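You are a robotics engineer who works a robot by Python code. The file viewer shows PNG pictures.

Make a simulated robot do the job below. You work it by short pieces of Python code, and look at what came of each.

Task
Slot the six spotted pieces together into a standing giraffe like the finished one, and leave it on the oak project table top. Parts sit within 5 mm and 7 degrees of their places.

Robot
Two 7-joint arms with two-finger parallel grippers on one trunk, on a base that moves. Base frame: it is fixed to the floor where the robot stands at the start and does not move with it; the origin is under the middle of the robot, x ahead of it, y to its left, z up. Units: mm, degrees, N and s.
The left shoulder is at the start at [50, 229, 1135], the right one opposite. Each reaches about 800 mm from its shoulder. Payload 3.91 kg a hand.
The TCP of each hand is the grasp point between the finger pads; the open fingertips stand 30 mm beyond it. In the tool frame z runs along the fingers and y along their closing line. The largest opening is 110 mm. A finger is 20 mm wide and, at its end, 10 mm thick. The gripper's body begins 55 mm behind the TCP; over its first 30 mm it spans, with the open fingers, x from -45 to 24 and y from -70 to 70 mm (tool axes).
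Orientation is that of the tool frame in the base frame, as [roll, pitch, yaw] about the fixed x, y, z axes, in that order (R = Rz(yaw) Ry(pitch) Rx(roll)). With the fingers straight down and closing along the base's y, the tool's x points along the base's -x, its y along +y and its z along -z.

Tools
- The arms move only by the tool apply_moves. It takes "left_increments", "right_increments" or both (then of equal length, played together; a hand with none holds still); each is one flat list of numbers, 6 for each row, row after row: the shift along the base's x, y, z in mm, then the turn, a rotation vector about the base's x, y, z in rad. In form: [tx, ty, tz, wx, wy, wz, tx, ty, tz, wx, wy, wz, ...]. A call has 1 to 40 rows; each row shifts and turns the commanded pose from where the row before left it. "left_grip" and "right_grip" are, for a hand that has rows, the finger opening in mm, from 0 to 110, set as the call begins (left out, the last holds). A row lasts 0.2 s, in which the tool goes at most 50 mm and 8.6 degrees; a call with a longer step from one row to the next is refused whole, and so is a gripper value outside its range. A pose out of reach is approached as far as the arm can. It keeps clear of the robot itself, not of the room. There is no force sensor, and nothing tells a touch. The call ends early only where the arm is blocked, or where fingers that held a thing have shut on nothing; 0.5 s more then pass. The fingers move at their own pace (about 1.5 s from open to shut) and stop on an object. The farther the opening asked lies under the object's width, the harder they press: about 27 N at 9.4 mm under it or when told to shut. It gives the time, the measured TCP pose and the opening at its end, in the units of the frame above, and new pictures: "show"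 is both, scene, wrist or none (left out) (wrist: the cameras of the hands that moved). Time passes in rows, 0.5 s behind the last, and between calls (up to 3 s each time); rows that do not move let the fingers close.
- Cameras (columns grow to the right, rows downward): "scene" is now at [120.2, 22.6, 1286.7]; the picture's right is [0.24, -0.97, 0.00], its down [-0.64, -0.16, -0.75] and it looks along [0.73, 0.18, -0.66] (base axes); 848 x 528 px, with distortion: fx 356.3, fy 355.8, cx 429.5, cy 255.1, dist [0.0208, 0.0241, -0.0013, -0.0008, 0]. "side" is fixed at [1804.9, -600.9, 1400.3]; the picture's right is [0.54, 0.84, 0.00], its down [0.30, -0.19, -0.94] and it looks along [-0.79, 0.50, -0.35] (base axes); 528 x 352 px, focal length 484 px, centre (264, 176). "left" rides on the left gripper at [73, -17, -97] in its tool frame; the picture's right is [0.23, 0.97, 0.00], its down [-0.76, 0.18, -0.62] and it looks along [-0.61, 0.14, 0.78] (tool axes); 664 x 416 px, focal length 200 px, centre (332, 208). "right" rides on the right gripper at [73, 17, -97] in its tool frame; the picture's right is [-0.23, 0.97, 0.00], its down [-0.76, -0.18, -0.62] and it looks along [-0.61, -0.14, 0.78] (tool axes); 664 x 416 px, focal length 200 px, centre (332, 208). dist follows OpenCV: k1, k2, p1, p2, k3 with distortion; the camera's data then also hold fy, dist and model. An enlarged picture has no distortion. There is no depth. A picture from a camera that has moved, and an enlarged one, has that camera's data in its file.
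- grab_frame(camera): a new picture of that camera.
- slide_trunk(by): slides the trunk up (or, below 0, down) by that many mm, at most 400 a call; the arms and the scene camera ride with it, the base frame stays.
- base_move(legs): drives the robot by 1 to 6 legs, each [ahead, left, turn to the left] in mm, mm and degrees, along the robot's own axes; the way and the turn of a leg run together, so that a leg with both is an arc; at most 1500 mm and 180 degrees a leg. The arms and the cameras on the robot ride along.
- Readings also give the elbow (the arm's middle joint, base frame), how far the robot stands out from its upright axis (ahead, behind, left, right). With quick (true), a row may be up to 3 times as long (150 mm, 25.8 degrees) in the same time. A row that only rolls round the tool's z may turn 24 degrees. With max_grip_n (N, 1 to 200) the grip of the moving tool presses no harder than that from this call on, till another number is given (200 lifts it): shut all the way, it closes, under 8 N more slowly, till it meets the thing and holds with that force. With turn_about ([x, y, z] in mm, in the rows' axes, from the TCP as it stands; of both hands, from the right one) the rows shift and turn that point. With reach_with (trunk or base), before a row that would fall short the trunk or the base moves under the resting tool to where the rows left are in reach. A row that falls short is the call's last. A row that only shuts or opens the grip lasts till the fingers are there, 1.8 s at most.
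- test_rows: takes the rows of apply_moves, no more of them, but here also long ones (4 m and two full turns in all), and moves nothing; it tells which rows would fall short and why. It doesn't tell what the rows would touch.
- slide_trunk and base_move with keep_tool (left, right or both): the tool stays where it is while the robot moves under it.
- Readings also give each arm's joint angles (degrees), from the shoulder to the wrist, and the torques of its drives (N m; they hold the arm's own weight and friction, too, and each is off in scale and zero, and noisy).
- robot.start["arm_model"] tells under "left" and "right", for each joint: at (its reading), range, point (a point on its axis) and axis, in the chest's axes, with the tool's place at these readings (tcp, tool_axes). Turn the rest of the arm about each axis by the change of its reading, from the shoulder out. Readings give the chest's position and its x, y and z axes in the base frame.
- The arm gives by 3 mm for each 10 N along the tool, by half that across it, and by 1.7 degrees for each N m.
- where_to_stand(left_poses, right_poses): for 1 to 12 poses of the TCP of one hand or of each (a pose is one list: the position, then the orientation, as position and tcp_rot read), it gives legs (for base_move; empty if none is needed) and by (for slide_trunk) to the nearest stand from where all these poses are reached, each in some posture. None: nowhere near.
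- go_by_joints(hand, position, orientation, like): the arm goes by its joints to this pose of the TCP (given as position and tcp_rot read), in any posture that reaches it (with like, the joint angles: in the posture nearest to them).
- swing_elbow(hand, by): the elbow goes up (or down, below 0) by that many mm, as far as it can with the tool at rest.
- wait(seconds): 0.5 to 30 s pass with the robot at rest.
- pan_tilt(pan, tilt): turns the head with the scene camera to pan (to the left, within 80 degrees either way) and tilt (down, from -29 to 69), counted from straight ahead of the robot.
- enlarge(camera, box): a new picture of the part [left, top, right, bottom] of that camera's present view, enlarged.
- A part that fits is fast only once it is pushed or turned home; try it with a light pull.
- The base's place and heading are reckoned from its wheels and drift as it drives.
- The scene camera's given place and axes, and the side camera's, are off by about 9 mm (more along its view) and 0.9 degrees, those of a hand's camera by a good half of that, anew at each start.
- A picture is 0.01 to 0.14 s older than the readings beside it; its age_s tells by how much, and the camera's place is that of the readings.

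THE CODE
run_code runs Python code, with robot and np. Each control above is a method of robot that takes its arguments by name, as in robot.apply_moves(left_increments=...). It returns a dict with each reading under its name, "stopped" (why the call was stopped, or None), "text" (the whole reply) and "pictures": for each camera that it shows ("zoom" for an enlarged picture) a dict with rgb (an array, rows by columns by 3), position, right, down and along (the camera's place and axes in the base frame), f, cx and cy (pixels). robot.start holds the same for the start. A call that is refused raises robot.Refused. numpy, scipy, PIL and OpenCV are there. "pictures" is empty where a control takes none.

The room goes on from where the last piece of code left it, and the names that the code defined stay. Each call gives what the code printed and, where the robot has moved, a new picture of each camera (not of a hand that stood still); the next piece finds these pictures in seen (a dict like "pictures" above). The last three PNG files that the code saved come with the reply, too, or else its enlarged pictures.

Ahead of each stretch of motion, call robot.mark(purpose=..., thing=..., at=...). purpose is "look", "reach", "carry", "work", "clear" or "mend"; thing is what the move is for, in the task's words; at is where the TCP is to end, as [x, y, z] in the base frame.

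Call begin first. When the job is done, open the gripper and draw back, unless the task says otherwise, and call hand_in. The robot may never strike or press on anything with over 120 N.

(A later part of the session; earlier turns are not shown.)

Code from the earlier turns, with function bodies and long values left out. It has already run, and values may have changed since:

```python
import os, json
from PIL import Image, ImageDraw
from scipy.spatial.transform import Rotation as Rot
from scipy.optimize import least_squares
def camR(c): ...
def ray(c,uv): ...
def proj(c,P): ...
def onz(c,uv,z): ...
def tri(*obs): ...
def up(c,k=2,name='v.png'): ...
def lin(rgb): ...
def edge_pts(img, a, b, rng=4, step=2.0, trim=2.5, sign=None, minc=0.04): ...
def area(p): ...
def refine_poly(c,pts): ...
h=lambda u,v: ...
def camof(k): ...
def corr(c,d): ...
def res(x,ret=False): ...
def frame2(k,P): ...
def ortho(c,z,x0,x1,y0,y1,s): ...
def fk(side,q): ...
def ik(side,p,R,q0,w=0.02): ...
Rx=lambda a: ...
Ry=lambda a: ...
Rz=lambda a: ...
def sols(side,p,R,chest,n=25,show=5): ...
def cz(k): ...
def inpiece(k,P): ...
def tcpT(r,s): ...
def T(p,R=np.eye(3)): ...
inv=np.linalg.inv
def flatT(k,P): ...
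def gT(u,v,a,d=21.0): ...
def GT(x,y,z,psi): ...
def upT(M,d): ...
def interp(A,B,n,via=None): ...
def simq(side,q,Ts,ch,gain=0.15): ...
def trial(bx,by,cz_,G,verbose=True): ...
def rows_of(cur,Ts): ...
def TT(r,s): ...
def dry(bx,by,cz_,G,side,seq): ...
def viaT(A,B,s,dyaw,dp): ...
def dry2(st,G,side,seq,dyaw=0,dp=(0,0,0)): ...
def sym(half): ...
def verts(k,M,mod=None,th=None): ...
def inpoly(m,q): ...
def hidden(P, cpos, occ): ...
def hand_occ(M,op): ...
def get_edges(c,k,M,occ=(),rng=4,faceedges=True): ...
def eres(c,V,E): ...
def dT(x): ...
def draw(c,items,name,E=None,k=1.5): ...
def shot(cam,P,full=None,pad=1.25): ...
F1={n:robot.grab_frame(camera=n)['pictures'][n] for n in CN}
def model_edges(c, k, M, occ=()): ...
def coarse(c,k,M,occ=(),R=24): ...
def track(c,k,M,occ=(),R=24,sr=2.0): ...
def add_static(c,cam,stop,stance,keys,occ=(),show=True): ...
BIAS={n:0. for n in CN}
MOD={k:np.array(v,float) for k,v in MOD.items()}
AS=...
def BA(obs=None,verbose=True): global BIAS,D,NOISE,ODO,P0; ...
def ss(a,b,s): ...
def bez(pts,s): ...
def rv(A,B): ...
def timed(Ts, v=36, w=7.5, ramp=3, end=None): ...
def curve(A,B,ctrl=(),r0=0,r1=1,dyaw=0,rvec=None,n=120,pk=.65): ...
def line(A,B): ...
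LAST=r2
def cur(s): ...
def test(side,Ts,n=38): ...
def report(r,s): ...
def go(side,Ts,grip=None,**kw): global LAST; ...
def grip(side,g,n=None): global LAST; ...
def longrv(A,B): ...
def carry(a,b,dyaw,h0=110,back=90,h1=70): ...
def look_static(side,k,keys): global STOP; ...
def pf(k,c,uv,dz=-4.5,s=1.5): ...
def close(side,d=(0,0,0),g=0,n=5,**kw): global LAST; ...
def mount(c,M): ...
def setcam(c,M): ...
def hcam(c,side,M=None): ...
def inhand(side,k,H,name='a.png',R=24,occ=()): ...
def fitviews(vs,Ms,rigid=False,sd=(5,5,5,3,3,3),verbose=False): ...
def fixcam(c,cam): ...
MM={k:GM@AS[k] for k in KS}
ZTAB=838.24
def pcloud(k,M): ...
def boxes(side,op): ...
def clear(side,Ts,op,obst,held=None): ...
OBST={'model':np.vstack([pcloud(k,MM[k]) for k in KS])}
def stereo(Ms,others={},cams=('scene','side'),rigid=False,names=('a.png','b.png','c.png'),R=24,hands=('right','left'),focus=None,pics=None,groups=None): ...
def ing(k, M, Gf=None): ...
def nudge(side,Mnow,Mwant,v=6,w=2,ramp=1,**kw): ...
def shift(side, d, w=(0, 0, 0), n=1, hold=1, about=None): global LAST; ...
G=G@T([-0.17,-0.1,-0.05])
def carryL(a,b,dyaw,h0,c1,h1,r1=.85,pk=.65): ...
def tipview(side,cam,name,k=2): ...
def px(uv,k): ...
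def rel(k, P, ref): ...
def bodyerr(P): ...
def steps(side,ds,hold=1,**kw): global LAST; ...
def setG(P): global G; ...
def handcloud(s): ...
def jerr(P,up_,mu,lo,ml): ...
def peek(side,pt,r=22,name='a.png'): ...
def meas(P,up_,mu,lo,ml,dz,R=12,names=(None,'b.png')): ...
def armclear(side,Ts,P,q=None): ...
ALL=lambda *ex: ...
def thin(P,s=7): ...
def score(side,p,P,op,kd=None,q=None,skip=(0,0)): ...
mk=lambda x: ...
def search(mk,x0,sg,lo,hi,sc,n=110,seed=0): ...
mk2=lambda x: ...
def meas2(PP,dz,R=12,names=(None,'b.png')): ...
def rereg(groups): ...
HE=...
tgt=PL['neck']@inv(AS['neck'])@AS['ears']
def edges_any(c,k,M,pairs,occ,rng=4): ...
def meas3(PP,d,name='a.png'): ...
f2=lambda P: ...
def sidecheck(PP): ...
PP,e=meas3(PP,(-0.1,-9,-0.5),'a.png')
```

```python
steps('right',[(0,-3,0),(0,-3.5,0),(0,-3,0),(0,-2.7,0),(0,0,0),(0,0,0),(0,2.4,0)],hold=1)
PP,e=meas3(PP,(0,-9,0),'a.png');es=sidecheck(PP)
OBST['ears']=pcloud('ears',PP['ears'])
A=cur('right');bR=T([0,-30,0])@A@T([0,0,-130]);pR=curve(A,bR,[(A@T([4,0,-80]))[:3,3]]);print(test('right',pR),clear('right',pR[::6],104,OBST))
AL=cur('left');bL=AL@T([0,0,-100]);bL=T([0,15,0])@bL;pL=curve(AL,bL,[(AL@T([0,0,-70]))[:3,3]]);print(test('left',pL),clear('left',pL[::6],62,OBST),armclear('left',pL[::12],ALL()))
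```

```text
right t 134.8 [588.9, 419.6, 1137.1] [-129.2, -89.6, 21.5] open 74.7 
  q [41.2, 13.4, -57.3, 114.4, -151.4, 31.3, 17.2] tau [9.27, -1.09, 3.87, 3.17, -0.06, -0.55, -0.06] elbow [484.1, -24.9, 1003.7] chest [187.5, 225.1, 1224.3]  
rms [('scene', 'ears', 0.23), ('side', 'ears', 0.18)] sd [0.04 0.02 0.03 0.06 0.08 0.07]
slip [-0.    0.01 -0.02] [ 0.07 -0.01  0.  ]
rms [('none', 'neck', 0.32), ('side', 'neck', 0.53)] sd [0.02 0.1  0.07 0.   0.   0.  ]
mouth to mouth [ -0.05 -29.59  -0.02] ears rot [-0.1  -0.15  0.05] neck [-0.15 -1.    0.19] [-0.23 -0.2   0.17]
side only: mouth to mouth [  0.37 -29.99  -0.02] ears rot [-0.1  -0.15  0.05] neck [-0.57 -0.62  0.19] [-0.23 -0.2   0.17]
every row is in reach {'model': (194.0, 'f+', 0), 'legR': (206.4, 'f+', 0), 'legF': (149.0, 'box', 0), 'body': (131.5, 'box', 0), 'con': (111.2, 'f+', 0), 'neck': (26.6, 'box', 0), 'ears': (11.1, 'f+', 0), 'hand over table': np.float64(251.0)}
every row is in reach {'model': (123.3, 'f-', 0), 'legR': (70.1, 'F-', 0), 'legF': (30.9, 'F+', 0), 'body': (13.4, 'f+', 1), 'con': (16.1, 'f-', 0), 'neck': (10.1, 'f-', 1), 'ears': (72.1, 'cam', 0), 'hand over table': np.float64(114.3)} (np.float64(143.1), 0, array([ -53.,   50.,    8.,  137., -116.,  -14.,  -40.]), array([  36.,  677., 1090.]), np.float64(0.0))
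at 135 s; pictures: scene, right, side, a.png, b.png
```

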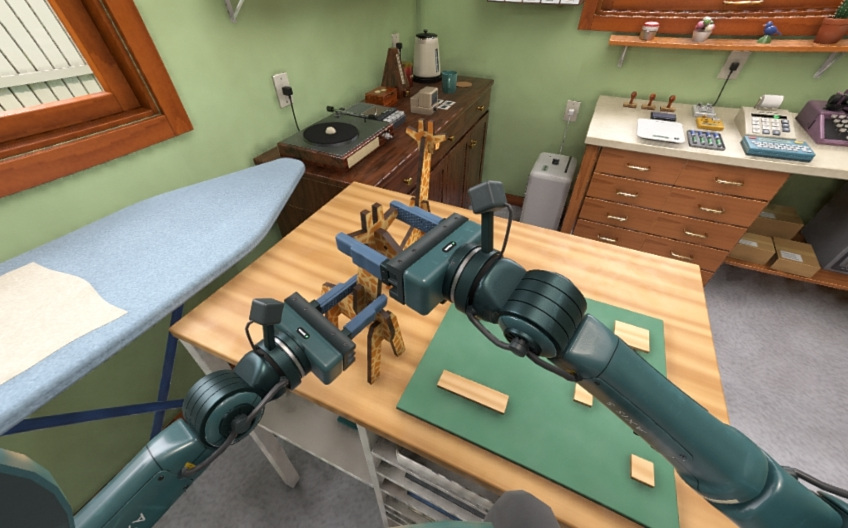

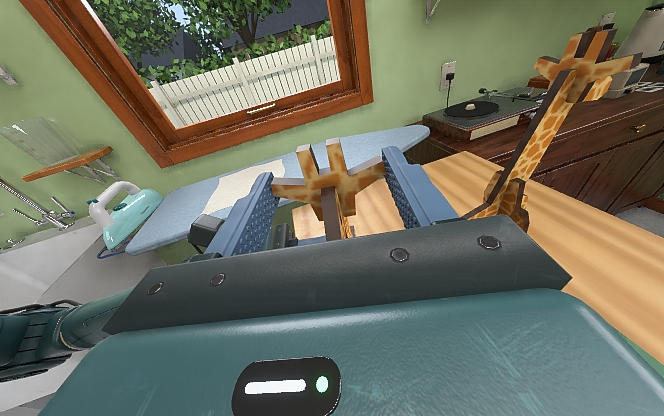

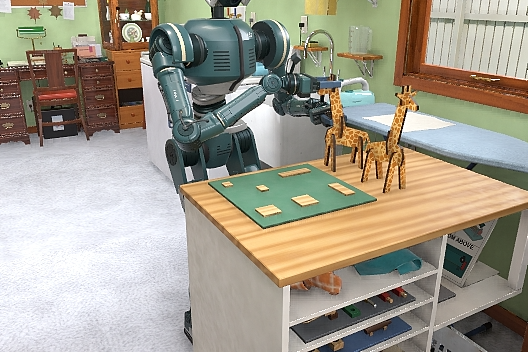

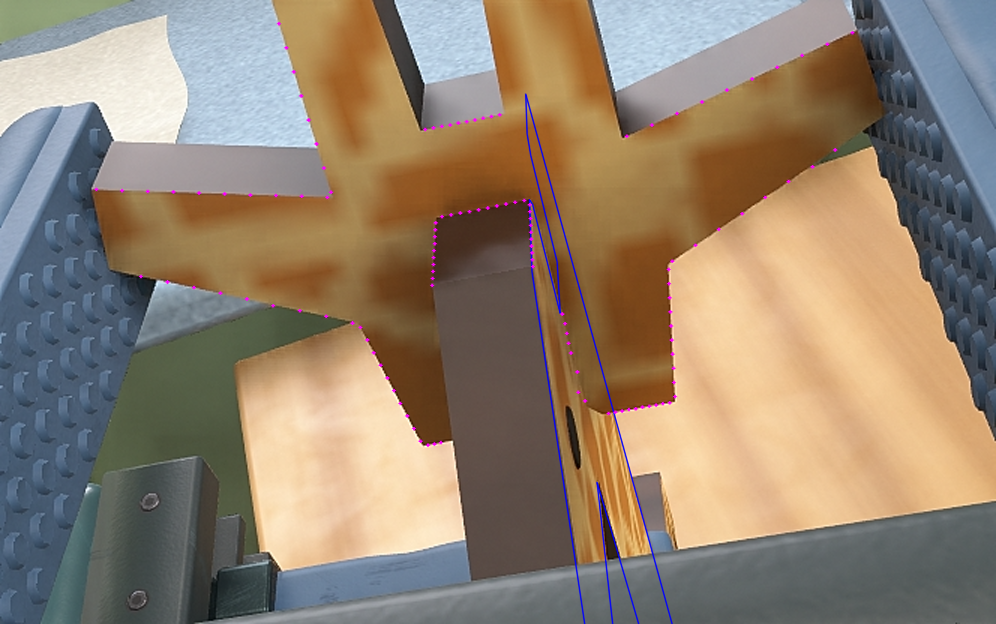

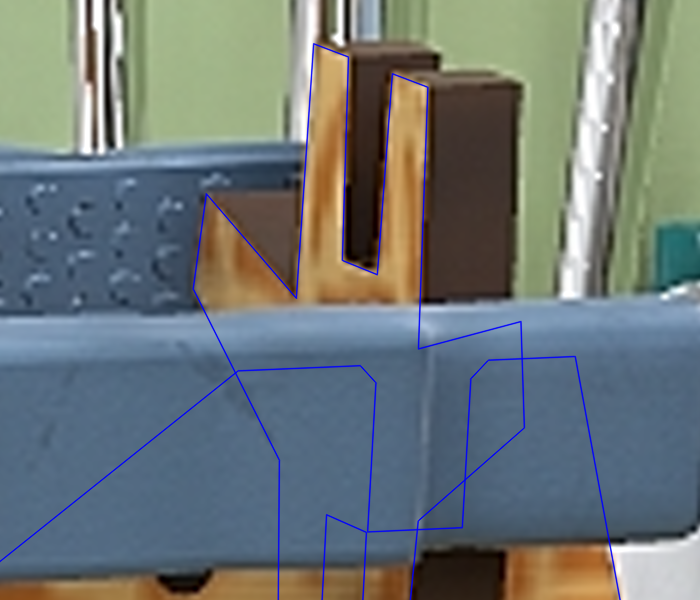

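```python
robot.mark(purpose='clear',thing='spotted ears piece',at=bR[:3,3].round(1).tolist())
grip('right',106)
go('right',pR,v=22,ramp=2)
robot.mark(purpose='clear',thing='spotted neck piece',at=bL[:3,3].round(1).tolist())
grip('left',64)
go('left',pL,v=18,ramp=2)
lo=stereo({k:PP[k] for k in('legF','legR','body','con')},PP,R=10,names=(None,None))
hi=stereo({k:PP[k] for k in('neck','ears')},{**PP,**lo},R=12,names=(None,None));FIN={**lo,**hi}
Gb=FIN['body']@inv(AS['body']);print('giraffe origin',Gb[:3,3],'up',Gb[:3,1])
for k in FIN: print(k,*ing(k,FIN[k],Gb))
m=stereo({k:MM[k] for k in('legF','legR','body')},MM,R=8,rigid=True,names=(None,None));print('model moved',m['legF'][:3,3]-MM['legF'][:3,3])
allv=np.vstack([verts(k,M) for P in(FIN,MM) for k,M in P.items()])
up(shot('side',allv,F1['side']),2,'a.png');up(shot('scene',allv,F1['scene'],1.1),1,'b.png')
```

```text
right t 135.6 [590.2, 419.1, 1136.0] [-130.7, -89.6, 23.1] open 105.7 
  q [41.0, 13.4, -57.4, 114.5, -151.5, 31.2, 17.2] tau [11.05, -1.7, 4.71, 3.7, -0.1, -1.0, -0.16] elbow [481.3, -25.0, 998.6] chest [187.6, 225.2, 1224.4]  
right t 138.1 [549.9, 267.7, 1137.6] [-129.0, -89.7, 21.4] open 105.7 
  q [33.3, 46.2, -50.4, 138.3, -140.9, 22.3, 19.6] tau [8.15, 2.55, 4.58, 2.68, -0.08, -1.03, -0.16] elbow [426.2, -192.1, 1040.6] chest [187.9, 225.4, 1222.3]  
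left t 138.8 [583.1, 471.6, 1006.4] [-90.0, -78.0, -107.1] open 63.5 
  q [-21.7, 27.5, -4.3, 129.7, -140.5, 13.1, -27.1] tau [3.31, 2.67, 2.5, 7.95, 0.16, -0.93, 0.09] elbow [108.6, 589.1, 958.5] chest [188.2, 225.6, 1222.3]  
left t 140.7 [486.0, 513.4, 1007.9] [-89.7, -77.9, -107.4] open 63.5 
  q [-52.0, 44.3, 9.0, 137.3, -133.6, -9.4, -24.6] tau [-1.09, 4.17, 3.34, 6.81, 0.12, -1.01, 0.03] elbow [23.0, 657.7, 1072.9] chest [188.1, 225.5, 1222.3]  
rms [('scene', 'legF', 0.19), ('scene', 'legR', 0.24), ('scene', 'body', 0.55), ('scene', 'con', 0.27), ('side', 'legF', 0.4), ('side', 'legR', 0.34), ('side', 'body', 0.28), ('side', 'con', 0.32)] sd [0.06 0.03 0.11 0.04 0.05 0.07 0.06 0.04 0.14 0.07 0.06 0.08 0.05 0.03 0.06 0.07 0.1  0.04 0.15 0.04 0.25 0.13 0.13 0.35]
rms [('scene', 'neck', 0.38), ('scene', 'ears', 0.21), ('side', 'neck', 0.47), ('side', 'ears', 0.98)] sd [0.06 0.03 0.06 0.03 0.06 0.08 0.04 0.03 0.04 0.06 0.06 0.06]
giraffe origin [597.83 445.99 838.35] up [ 0.01 -0.01  1.  ]
legF [ 0.29  0.74 -1.57] [ 0.83 -0.06  0.11]
legR [ 0.57  0.46 -1.38] [ 0.87 -0.15  0.26]
body [-0.  0.  0.] [-0. -0. -0.]
con [-0.56  0.66 -0.09] [ 0.59 -0.54 -0.76]
neck [0.64 0.75 0.99] [ 0.42 -0.02 -1.58]
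ears [3.74 0.33 2.09] [ 0.88 -0.03 -1.77]
rms [('scene', 'legF', 0.35), ('scene', 'legR', 0.26), ('scene', 'body', 0.4), ('side', 'legF', 0.32), ('side', 'legR', 0.51), ('side', 'body', 0.46)] sd [0.02 0.02 0.05 0.02 0.03 0.02]
model moved [ 0.07 -0.16  0.53]
at 141 s; pictures: scene, right, left, side, a.png, b.png
```

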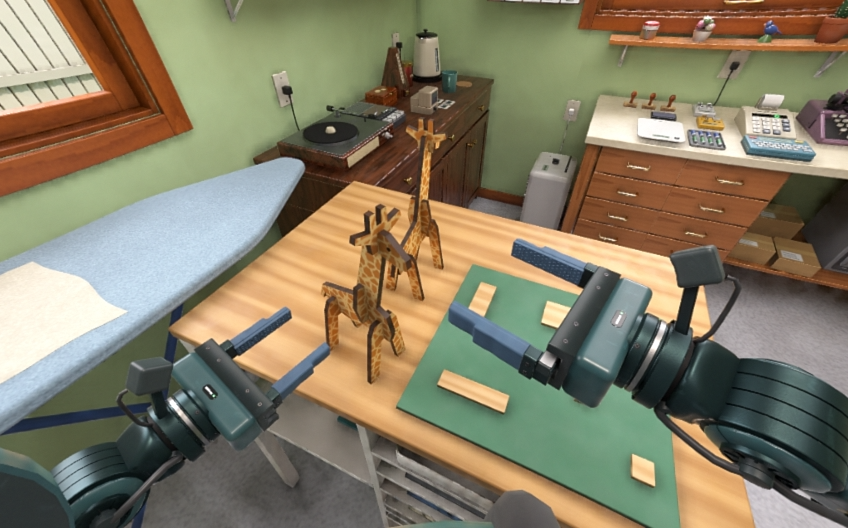

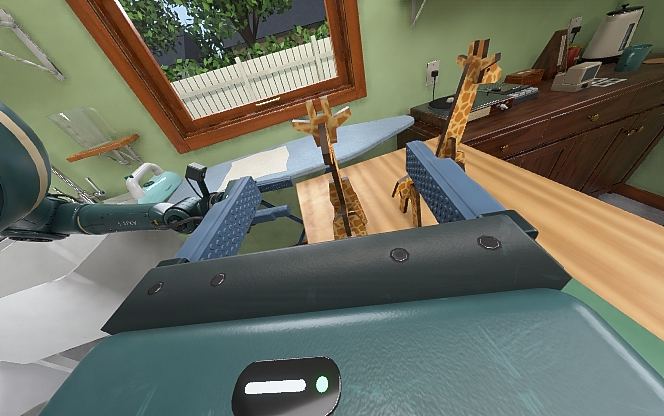

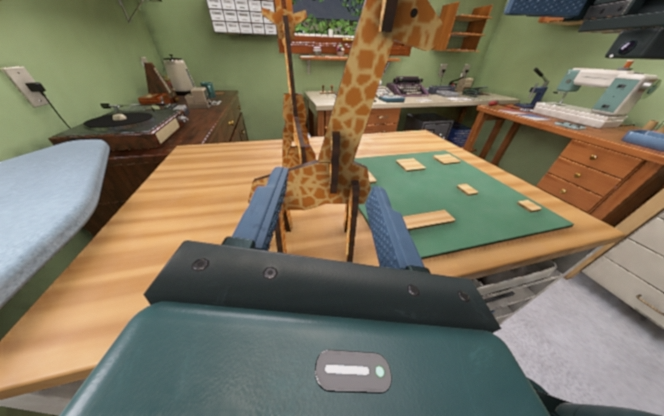

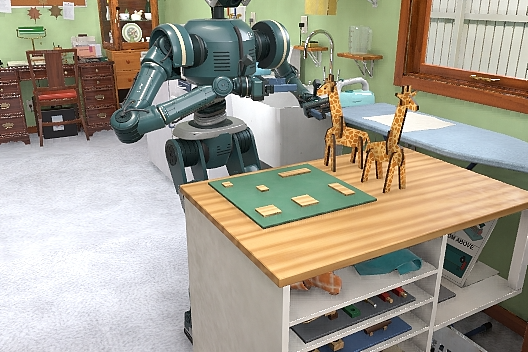

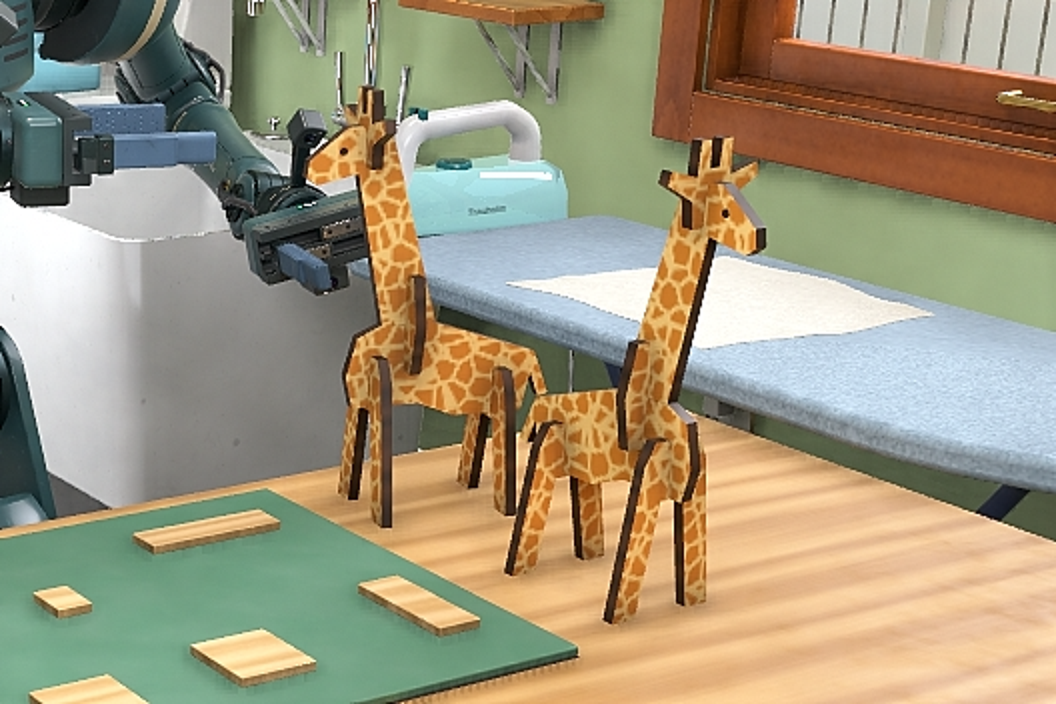

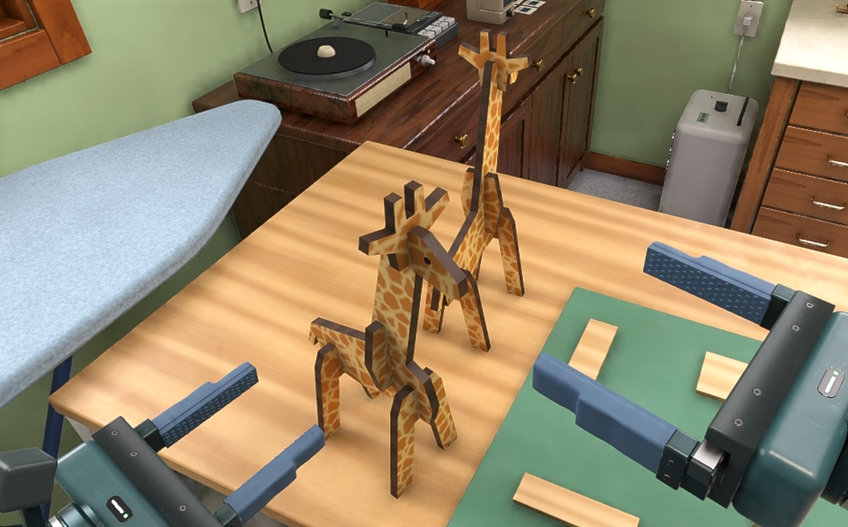

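```python
LAST=robot.wait(seconds=3)
for it in range(2):
    rereg([({k:MM[k] for k in('legF','legR','body')},False),({k:MM[k] for k in('neck','ears','con')},False),({k:FIN[k] for k in('legF','legR')},True)])
    lo=stereo({k:FIN[k] for k in('legF','legR','body','con')},FIN,R=6,names=('a.png',None))
    hi=stereo({k:FIN[k] for k in('neck','ears')},{**FIN,**lo},R=6,names=('b.png','c.png'));FIN={**lo,**hi}
Gb=FIN['body']@inv(AS['body'])
print('against the body (centre offset, rotation):')
for k in FIN:
    ct=np.r_[(MOD[k].min(0)+MOD[k].max(0))/2,0,1];d=(inv(Gb)@FIN[k]@ct-AS[k]@ct)[:3];print(' ',k,d,round(np.linalg.norm(d),1),ing(k,FIN[k],Gb)[1])
print('against its mate:')
for k,j in[('legF','body'),('legR','body'),('con','body'),('neck','con'),('ears','neck')]:
    Gj=FIN[j]@inv(AS[j]);ct=np.r_[(MOD[k].min(0)+MOD[k].max(0))/2,0,1];print(' ',k,j,round(np.linalg.norm((inv(Gj)@FIN[k]@ct-AS[k]@ct)[:3]),2),round(np.linalg.norm(ing(k,FIN[k],Gj)[1]),2))
print('feet z',FIN['legF'][2,3]-ZTAB,FIN['legR'][2,3]-ZTAB)
```

```text
[[ 0.08  0.63  0.66 -0.03 -0.02  0.01]
 [-0.02  0.05 -0.03  0.01 -0.    0.01]
 [ 0.04 -0.03  0.14  0.05  0.13  0.04]
 [-0.16  0.1  -0.83  0.05  0.04  0.01]] 0.8535263831305384 0.2320471177638886
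rms [('scene', 'legF', 0.15), ('scene', 'legR', 0.15), ('scene', 'body', 0.18), ('scene', 'con', 0.16), ('side', 'legF', 0.16), ('side', 'legR', 0.17), ('side', 'body', 0.3), ('side', 'con', 0.18)] sd [0.05 0.03 0.08 0.03 0.04 0.06 0.05 0.04 0.09 0.06 0.06 0.08 0.04 0.03 0.05 0.06 0.09 0.03 0.09 0.04 0.14 0.11 0.11 0.22]
rms [('scene', 'neck', 0.37), ('scene', 'ears', 0.21), ('side', 'neck', 0.29), ('side', 'ears', 0.44)] sd [0.05 0.03 0.05 0.03 0.05 0.08 0.04 0.02 0.03 0.06 0.05 0.05]
[[-0.21  0.4   0.16  0.03  0.02 -0.02]
 [-0.    0.02 -0.04 -0.01 -0.03  0.01]
 [ 0.01 -0.    0.09  0.03  0.11  0.05]
 [ 0.04 -0.09 -0.04 -0.02 -0.04 -0.01]] 0.26026684369633496 0.20665208248971922
rms [('scene', 'legF', 0.14), ('scene', 'legR', 0.14), ('scene', 'body', 0.32), ('scene', 'con', 0.15), ('side', 'legF', 0.16), ('side', 'legR', 0.13), ('side', 'body', 0.31), ('side', 'con', 0.18)] sd [0.05 0.03 0.08 0.03 0.04 0.06 0.05 0.04 0.09 0.05 0.06 0.08 0.04 0.03 0.05 0.06 0.09 0.03 0.09 0.04 0.14 0.12 0.11 0.22]
rms [('scene', 'neck', 0.35), ('scene', 'ears', 0.2), ('side', 'neck', 0.29), ('side', 'ears', 0.13)] sd [0.05 0.03 0.05 0.03 0.05 0.08 0.04 0.02 0.03 0.06 0.05 0.05]
against the body (centre offset, rotation):
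  legF [ 0.04  0.06 -0.02] 0.1 [ 0.11  0.01 -0.07]
  legR [ 0.18  0.13 -0.05] 0.2 [0.09 0.   0.04]
  body [0. 0. 0.] 0.0 [-0.  0.  0.]
  con [ 0.12  0.14 -0.05] 0.2 [-0.02 -0.02 -0.84]
  neck [ 2.46 -0.58 -0.1 ] 2.5 [ 0.1  -0.12 -1.97]
  ears [ 5.04 -0.73  0.09] 5.1 [ 0.13 -0.12 -1.9 ]
against its mate:
  legF body 0.07 0.14
  legR body 0.23 0.1
  con body 0.19 0.84
  neck con 1.28 1.14
  ears neck 0.1 0.07
feet z -0.03071997388985892 -0.01422286842887388
at 144 s; pictures: scene, side, a.png, b.png, c.png
```

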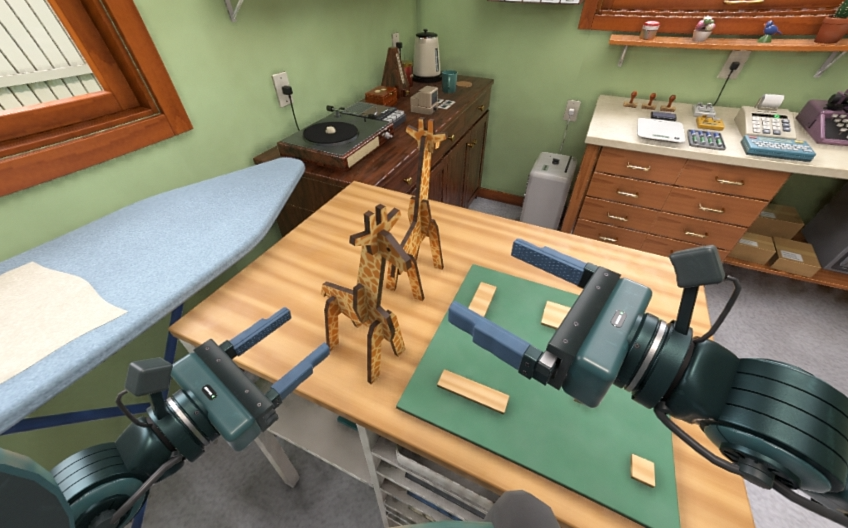

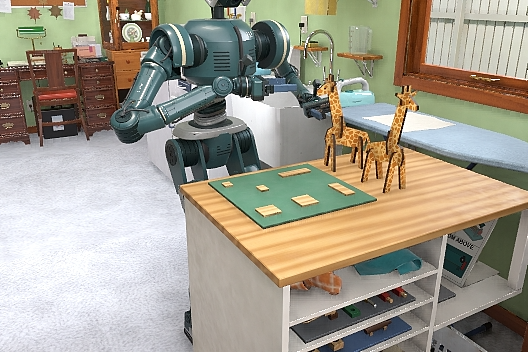

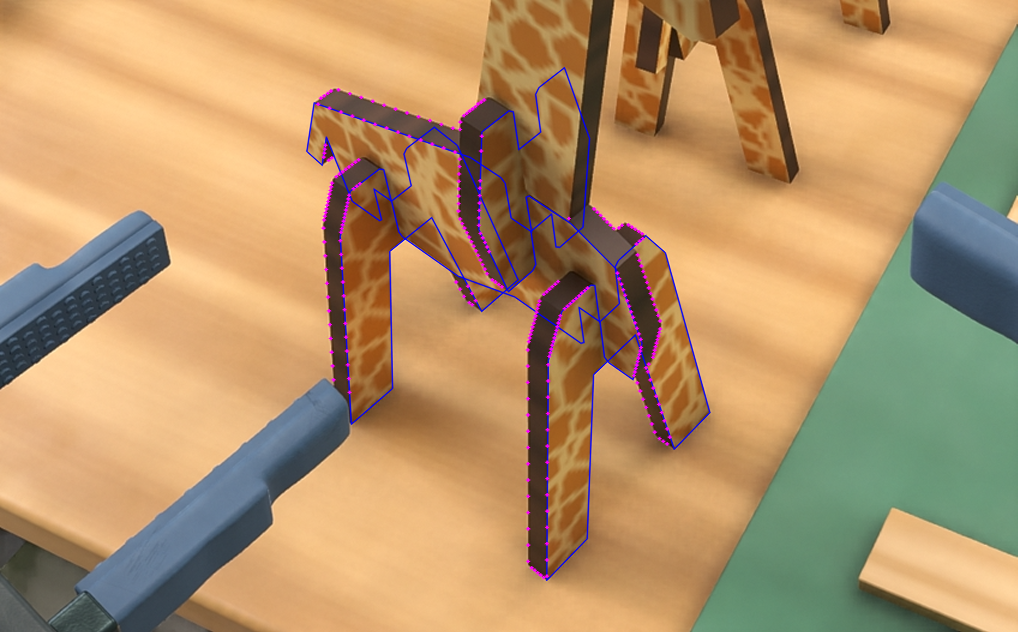

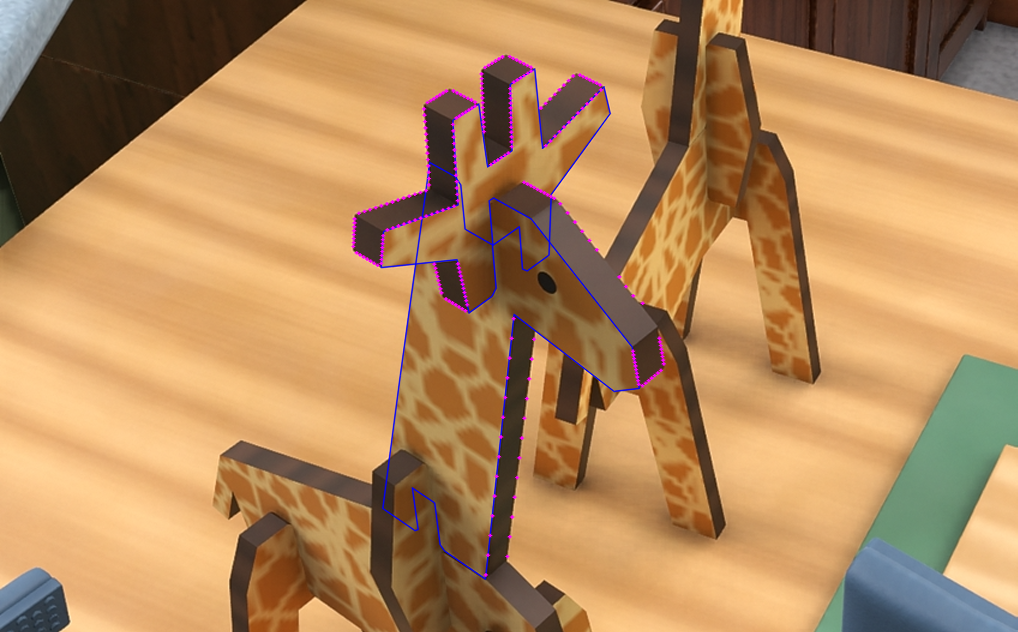

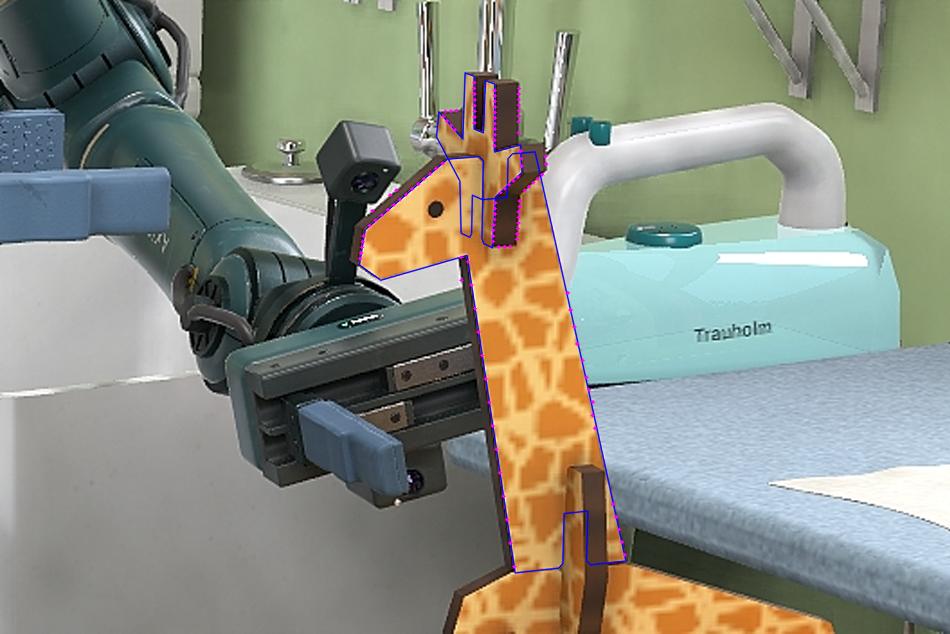

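```python
fs=sorted(os.listdir('pics'))[-75:];sideZ=[]
for f in fs:
    im=Image.open('pics/'+f)
    if 'zoom' in f and im.size==(528,352): sideZ.append((f,im))
print(sideZ[-1][1].info)
def cen(m):
    x,y=m.T;x1,y1=np.roll(x,-1),np.roll(y,-1);cr=x*y1-x1*y;A=cr.sum()/2;return abs(A),np.array([((x+x1)*cr).sum(),((y+y1)*cr).sum()])/(6*A)
an,cn=cen(MOD['neck']);ae,ce=cen(MOD['ears']);print(an,cn,ae,ce,'joint COM',(an*cn+ae*np.array([33.65,100+ce[1]]))/(an+ae))
def lean(c):
    x=np.zeros(3);C=T((FIN['neck']@[33.65,115,0,1])[:3]);f=lambda x:C@T(G[:3,:2]@x[:2],Rot.from_rotvec(G[:3,2]*np.radians(x[2])).as_matrix())@inv(C)@FIN['neck']
    for rg in(8,4,2):
        E=get_edges(c,'neck',f(x),[(MOD[j],5.5,FIN[j]) for j in('ears','con','body')],rg)
        if len(E)<30: return None
        x=least_squares(lambda x:(eres(c,verts('neck',f(x)),E)-BIAS['side'])/.3,x,loss='soft_l1').x
    return x
for f,im in sideZ:
    try:
        d=json.loads([v for v in im.info.values() if isinstance(v,str) and 'cx' in v][0]);c={**F1['side'],'f':d['f'],'cx':d['cx'],'cy':d['cy'],'rgb':np.array(im.convert('RGB'))};print(f,round(d['f']),lean(fixcam(c,'side')))
    except Exception as ex: print(f,ex)
```

```text
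Traceback (most recent call last):
  File "code87", line 4, in <module>
    im=Image.open('pics/'+f)
PIL.UnidentifiedImageError: cannot identify image file 'pics/501_side.json'
at 144 s; pictures: none, as the robot has not moved
```

```python
fs=[f for f in sorted(os.listdir('pics')) if f.endswith('zoom.png')][-34:];sideZ=[(f,Image.open('pics/'+f)) for f in fs];sideZ=[s for s in sideZ if s[1].size==(528,352)]
def cen(m):
    x,y=m.T;x1,y1=np.roll(x,-1),np.roll(y,-1);cr=x*y1-x1*y;A=cr.sum()/2;return abs(A),np.array([((x+x1)*cr).sum(),((y+y1)*cr).sum()])/(6*A)
an,cn=cen(MOD['neck']);ae,ce=cen(MOD['ears']);print(an,cn,ae,ce,'joint COM',(an*cn+ae*np.array([33.65,100+ce[1]]))/(an+ae))
def lean(c):
    x=np.zeros(3);C=T((FIN['neck']@[33.65,115,0,1])[:3]);f=lambda x:C@T(G[:3,:2]@x[:2],Rot.from_rotvec(G[:3,2]*np.radians(x[2])).as_matrix())@inv(C)@FIN['neck']
    for rg in(6,4,2):
        E=get_edges(c,'neck',f(x),[(MOD[j],5.5,FIN[j]) for j in('ears','con','body')],rg)
        if len(E)<30: return None
        x=least_squares(lambda x:(eres(c,verts('neck',f(x)),E)-BIAS['side'])/.3,x,loss='soft_l1').x
    return x
for f,im in sideZ:
    try:
        d=json.load(open('pics/'+f[:-4]+'.json'));c={**F1['side'],'f':d['f'],'cx':d['cx'],'cy':d['cy'],'rgb':np.array(im.convert('RGB'))};print(f,round(d['f']),lean(fixcam(c,'side')))
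    except Exception as ex: print(f,repr(ex))
```

```text
6205.929999999999 [24.33 59.97] 1872.44 [ 0.   27.72] joint COM [26.49 75.67]
491_zoom.png 2900 [-5.01  0.61  1.95]
494_zoom.png 2900 [-5.06  0.33  1.95]
498_zoom.png 2900 [-5.06  0.34  1.96]
507_zoom.png 2341 None
509_zoom.png 2503 [-0.02  0.04  0.02]
511_zoom.png 2546 None
512_zoom.png 1089 None
517_zoom.png 2651 None
519_zoom.png 2044 None
521_zoom.png 2901 None
523_zoom.png 2338 None
525_zoom.png 2508 [-0.01  0.03  0.  ]
527_zoom.png 2651 None
529_zoom.png 2044 None
531_zoom.png 2900 None
533_zoom.png 2338 None
535_zoom.png 2514 [-0.04  0.03  0.02]
at 144 s; pictures: none, as the robot has not moved
```

Request:
hand_in()

```text
Handed in.
```

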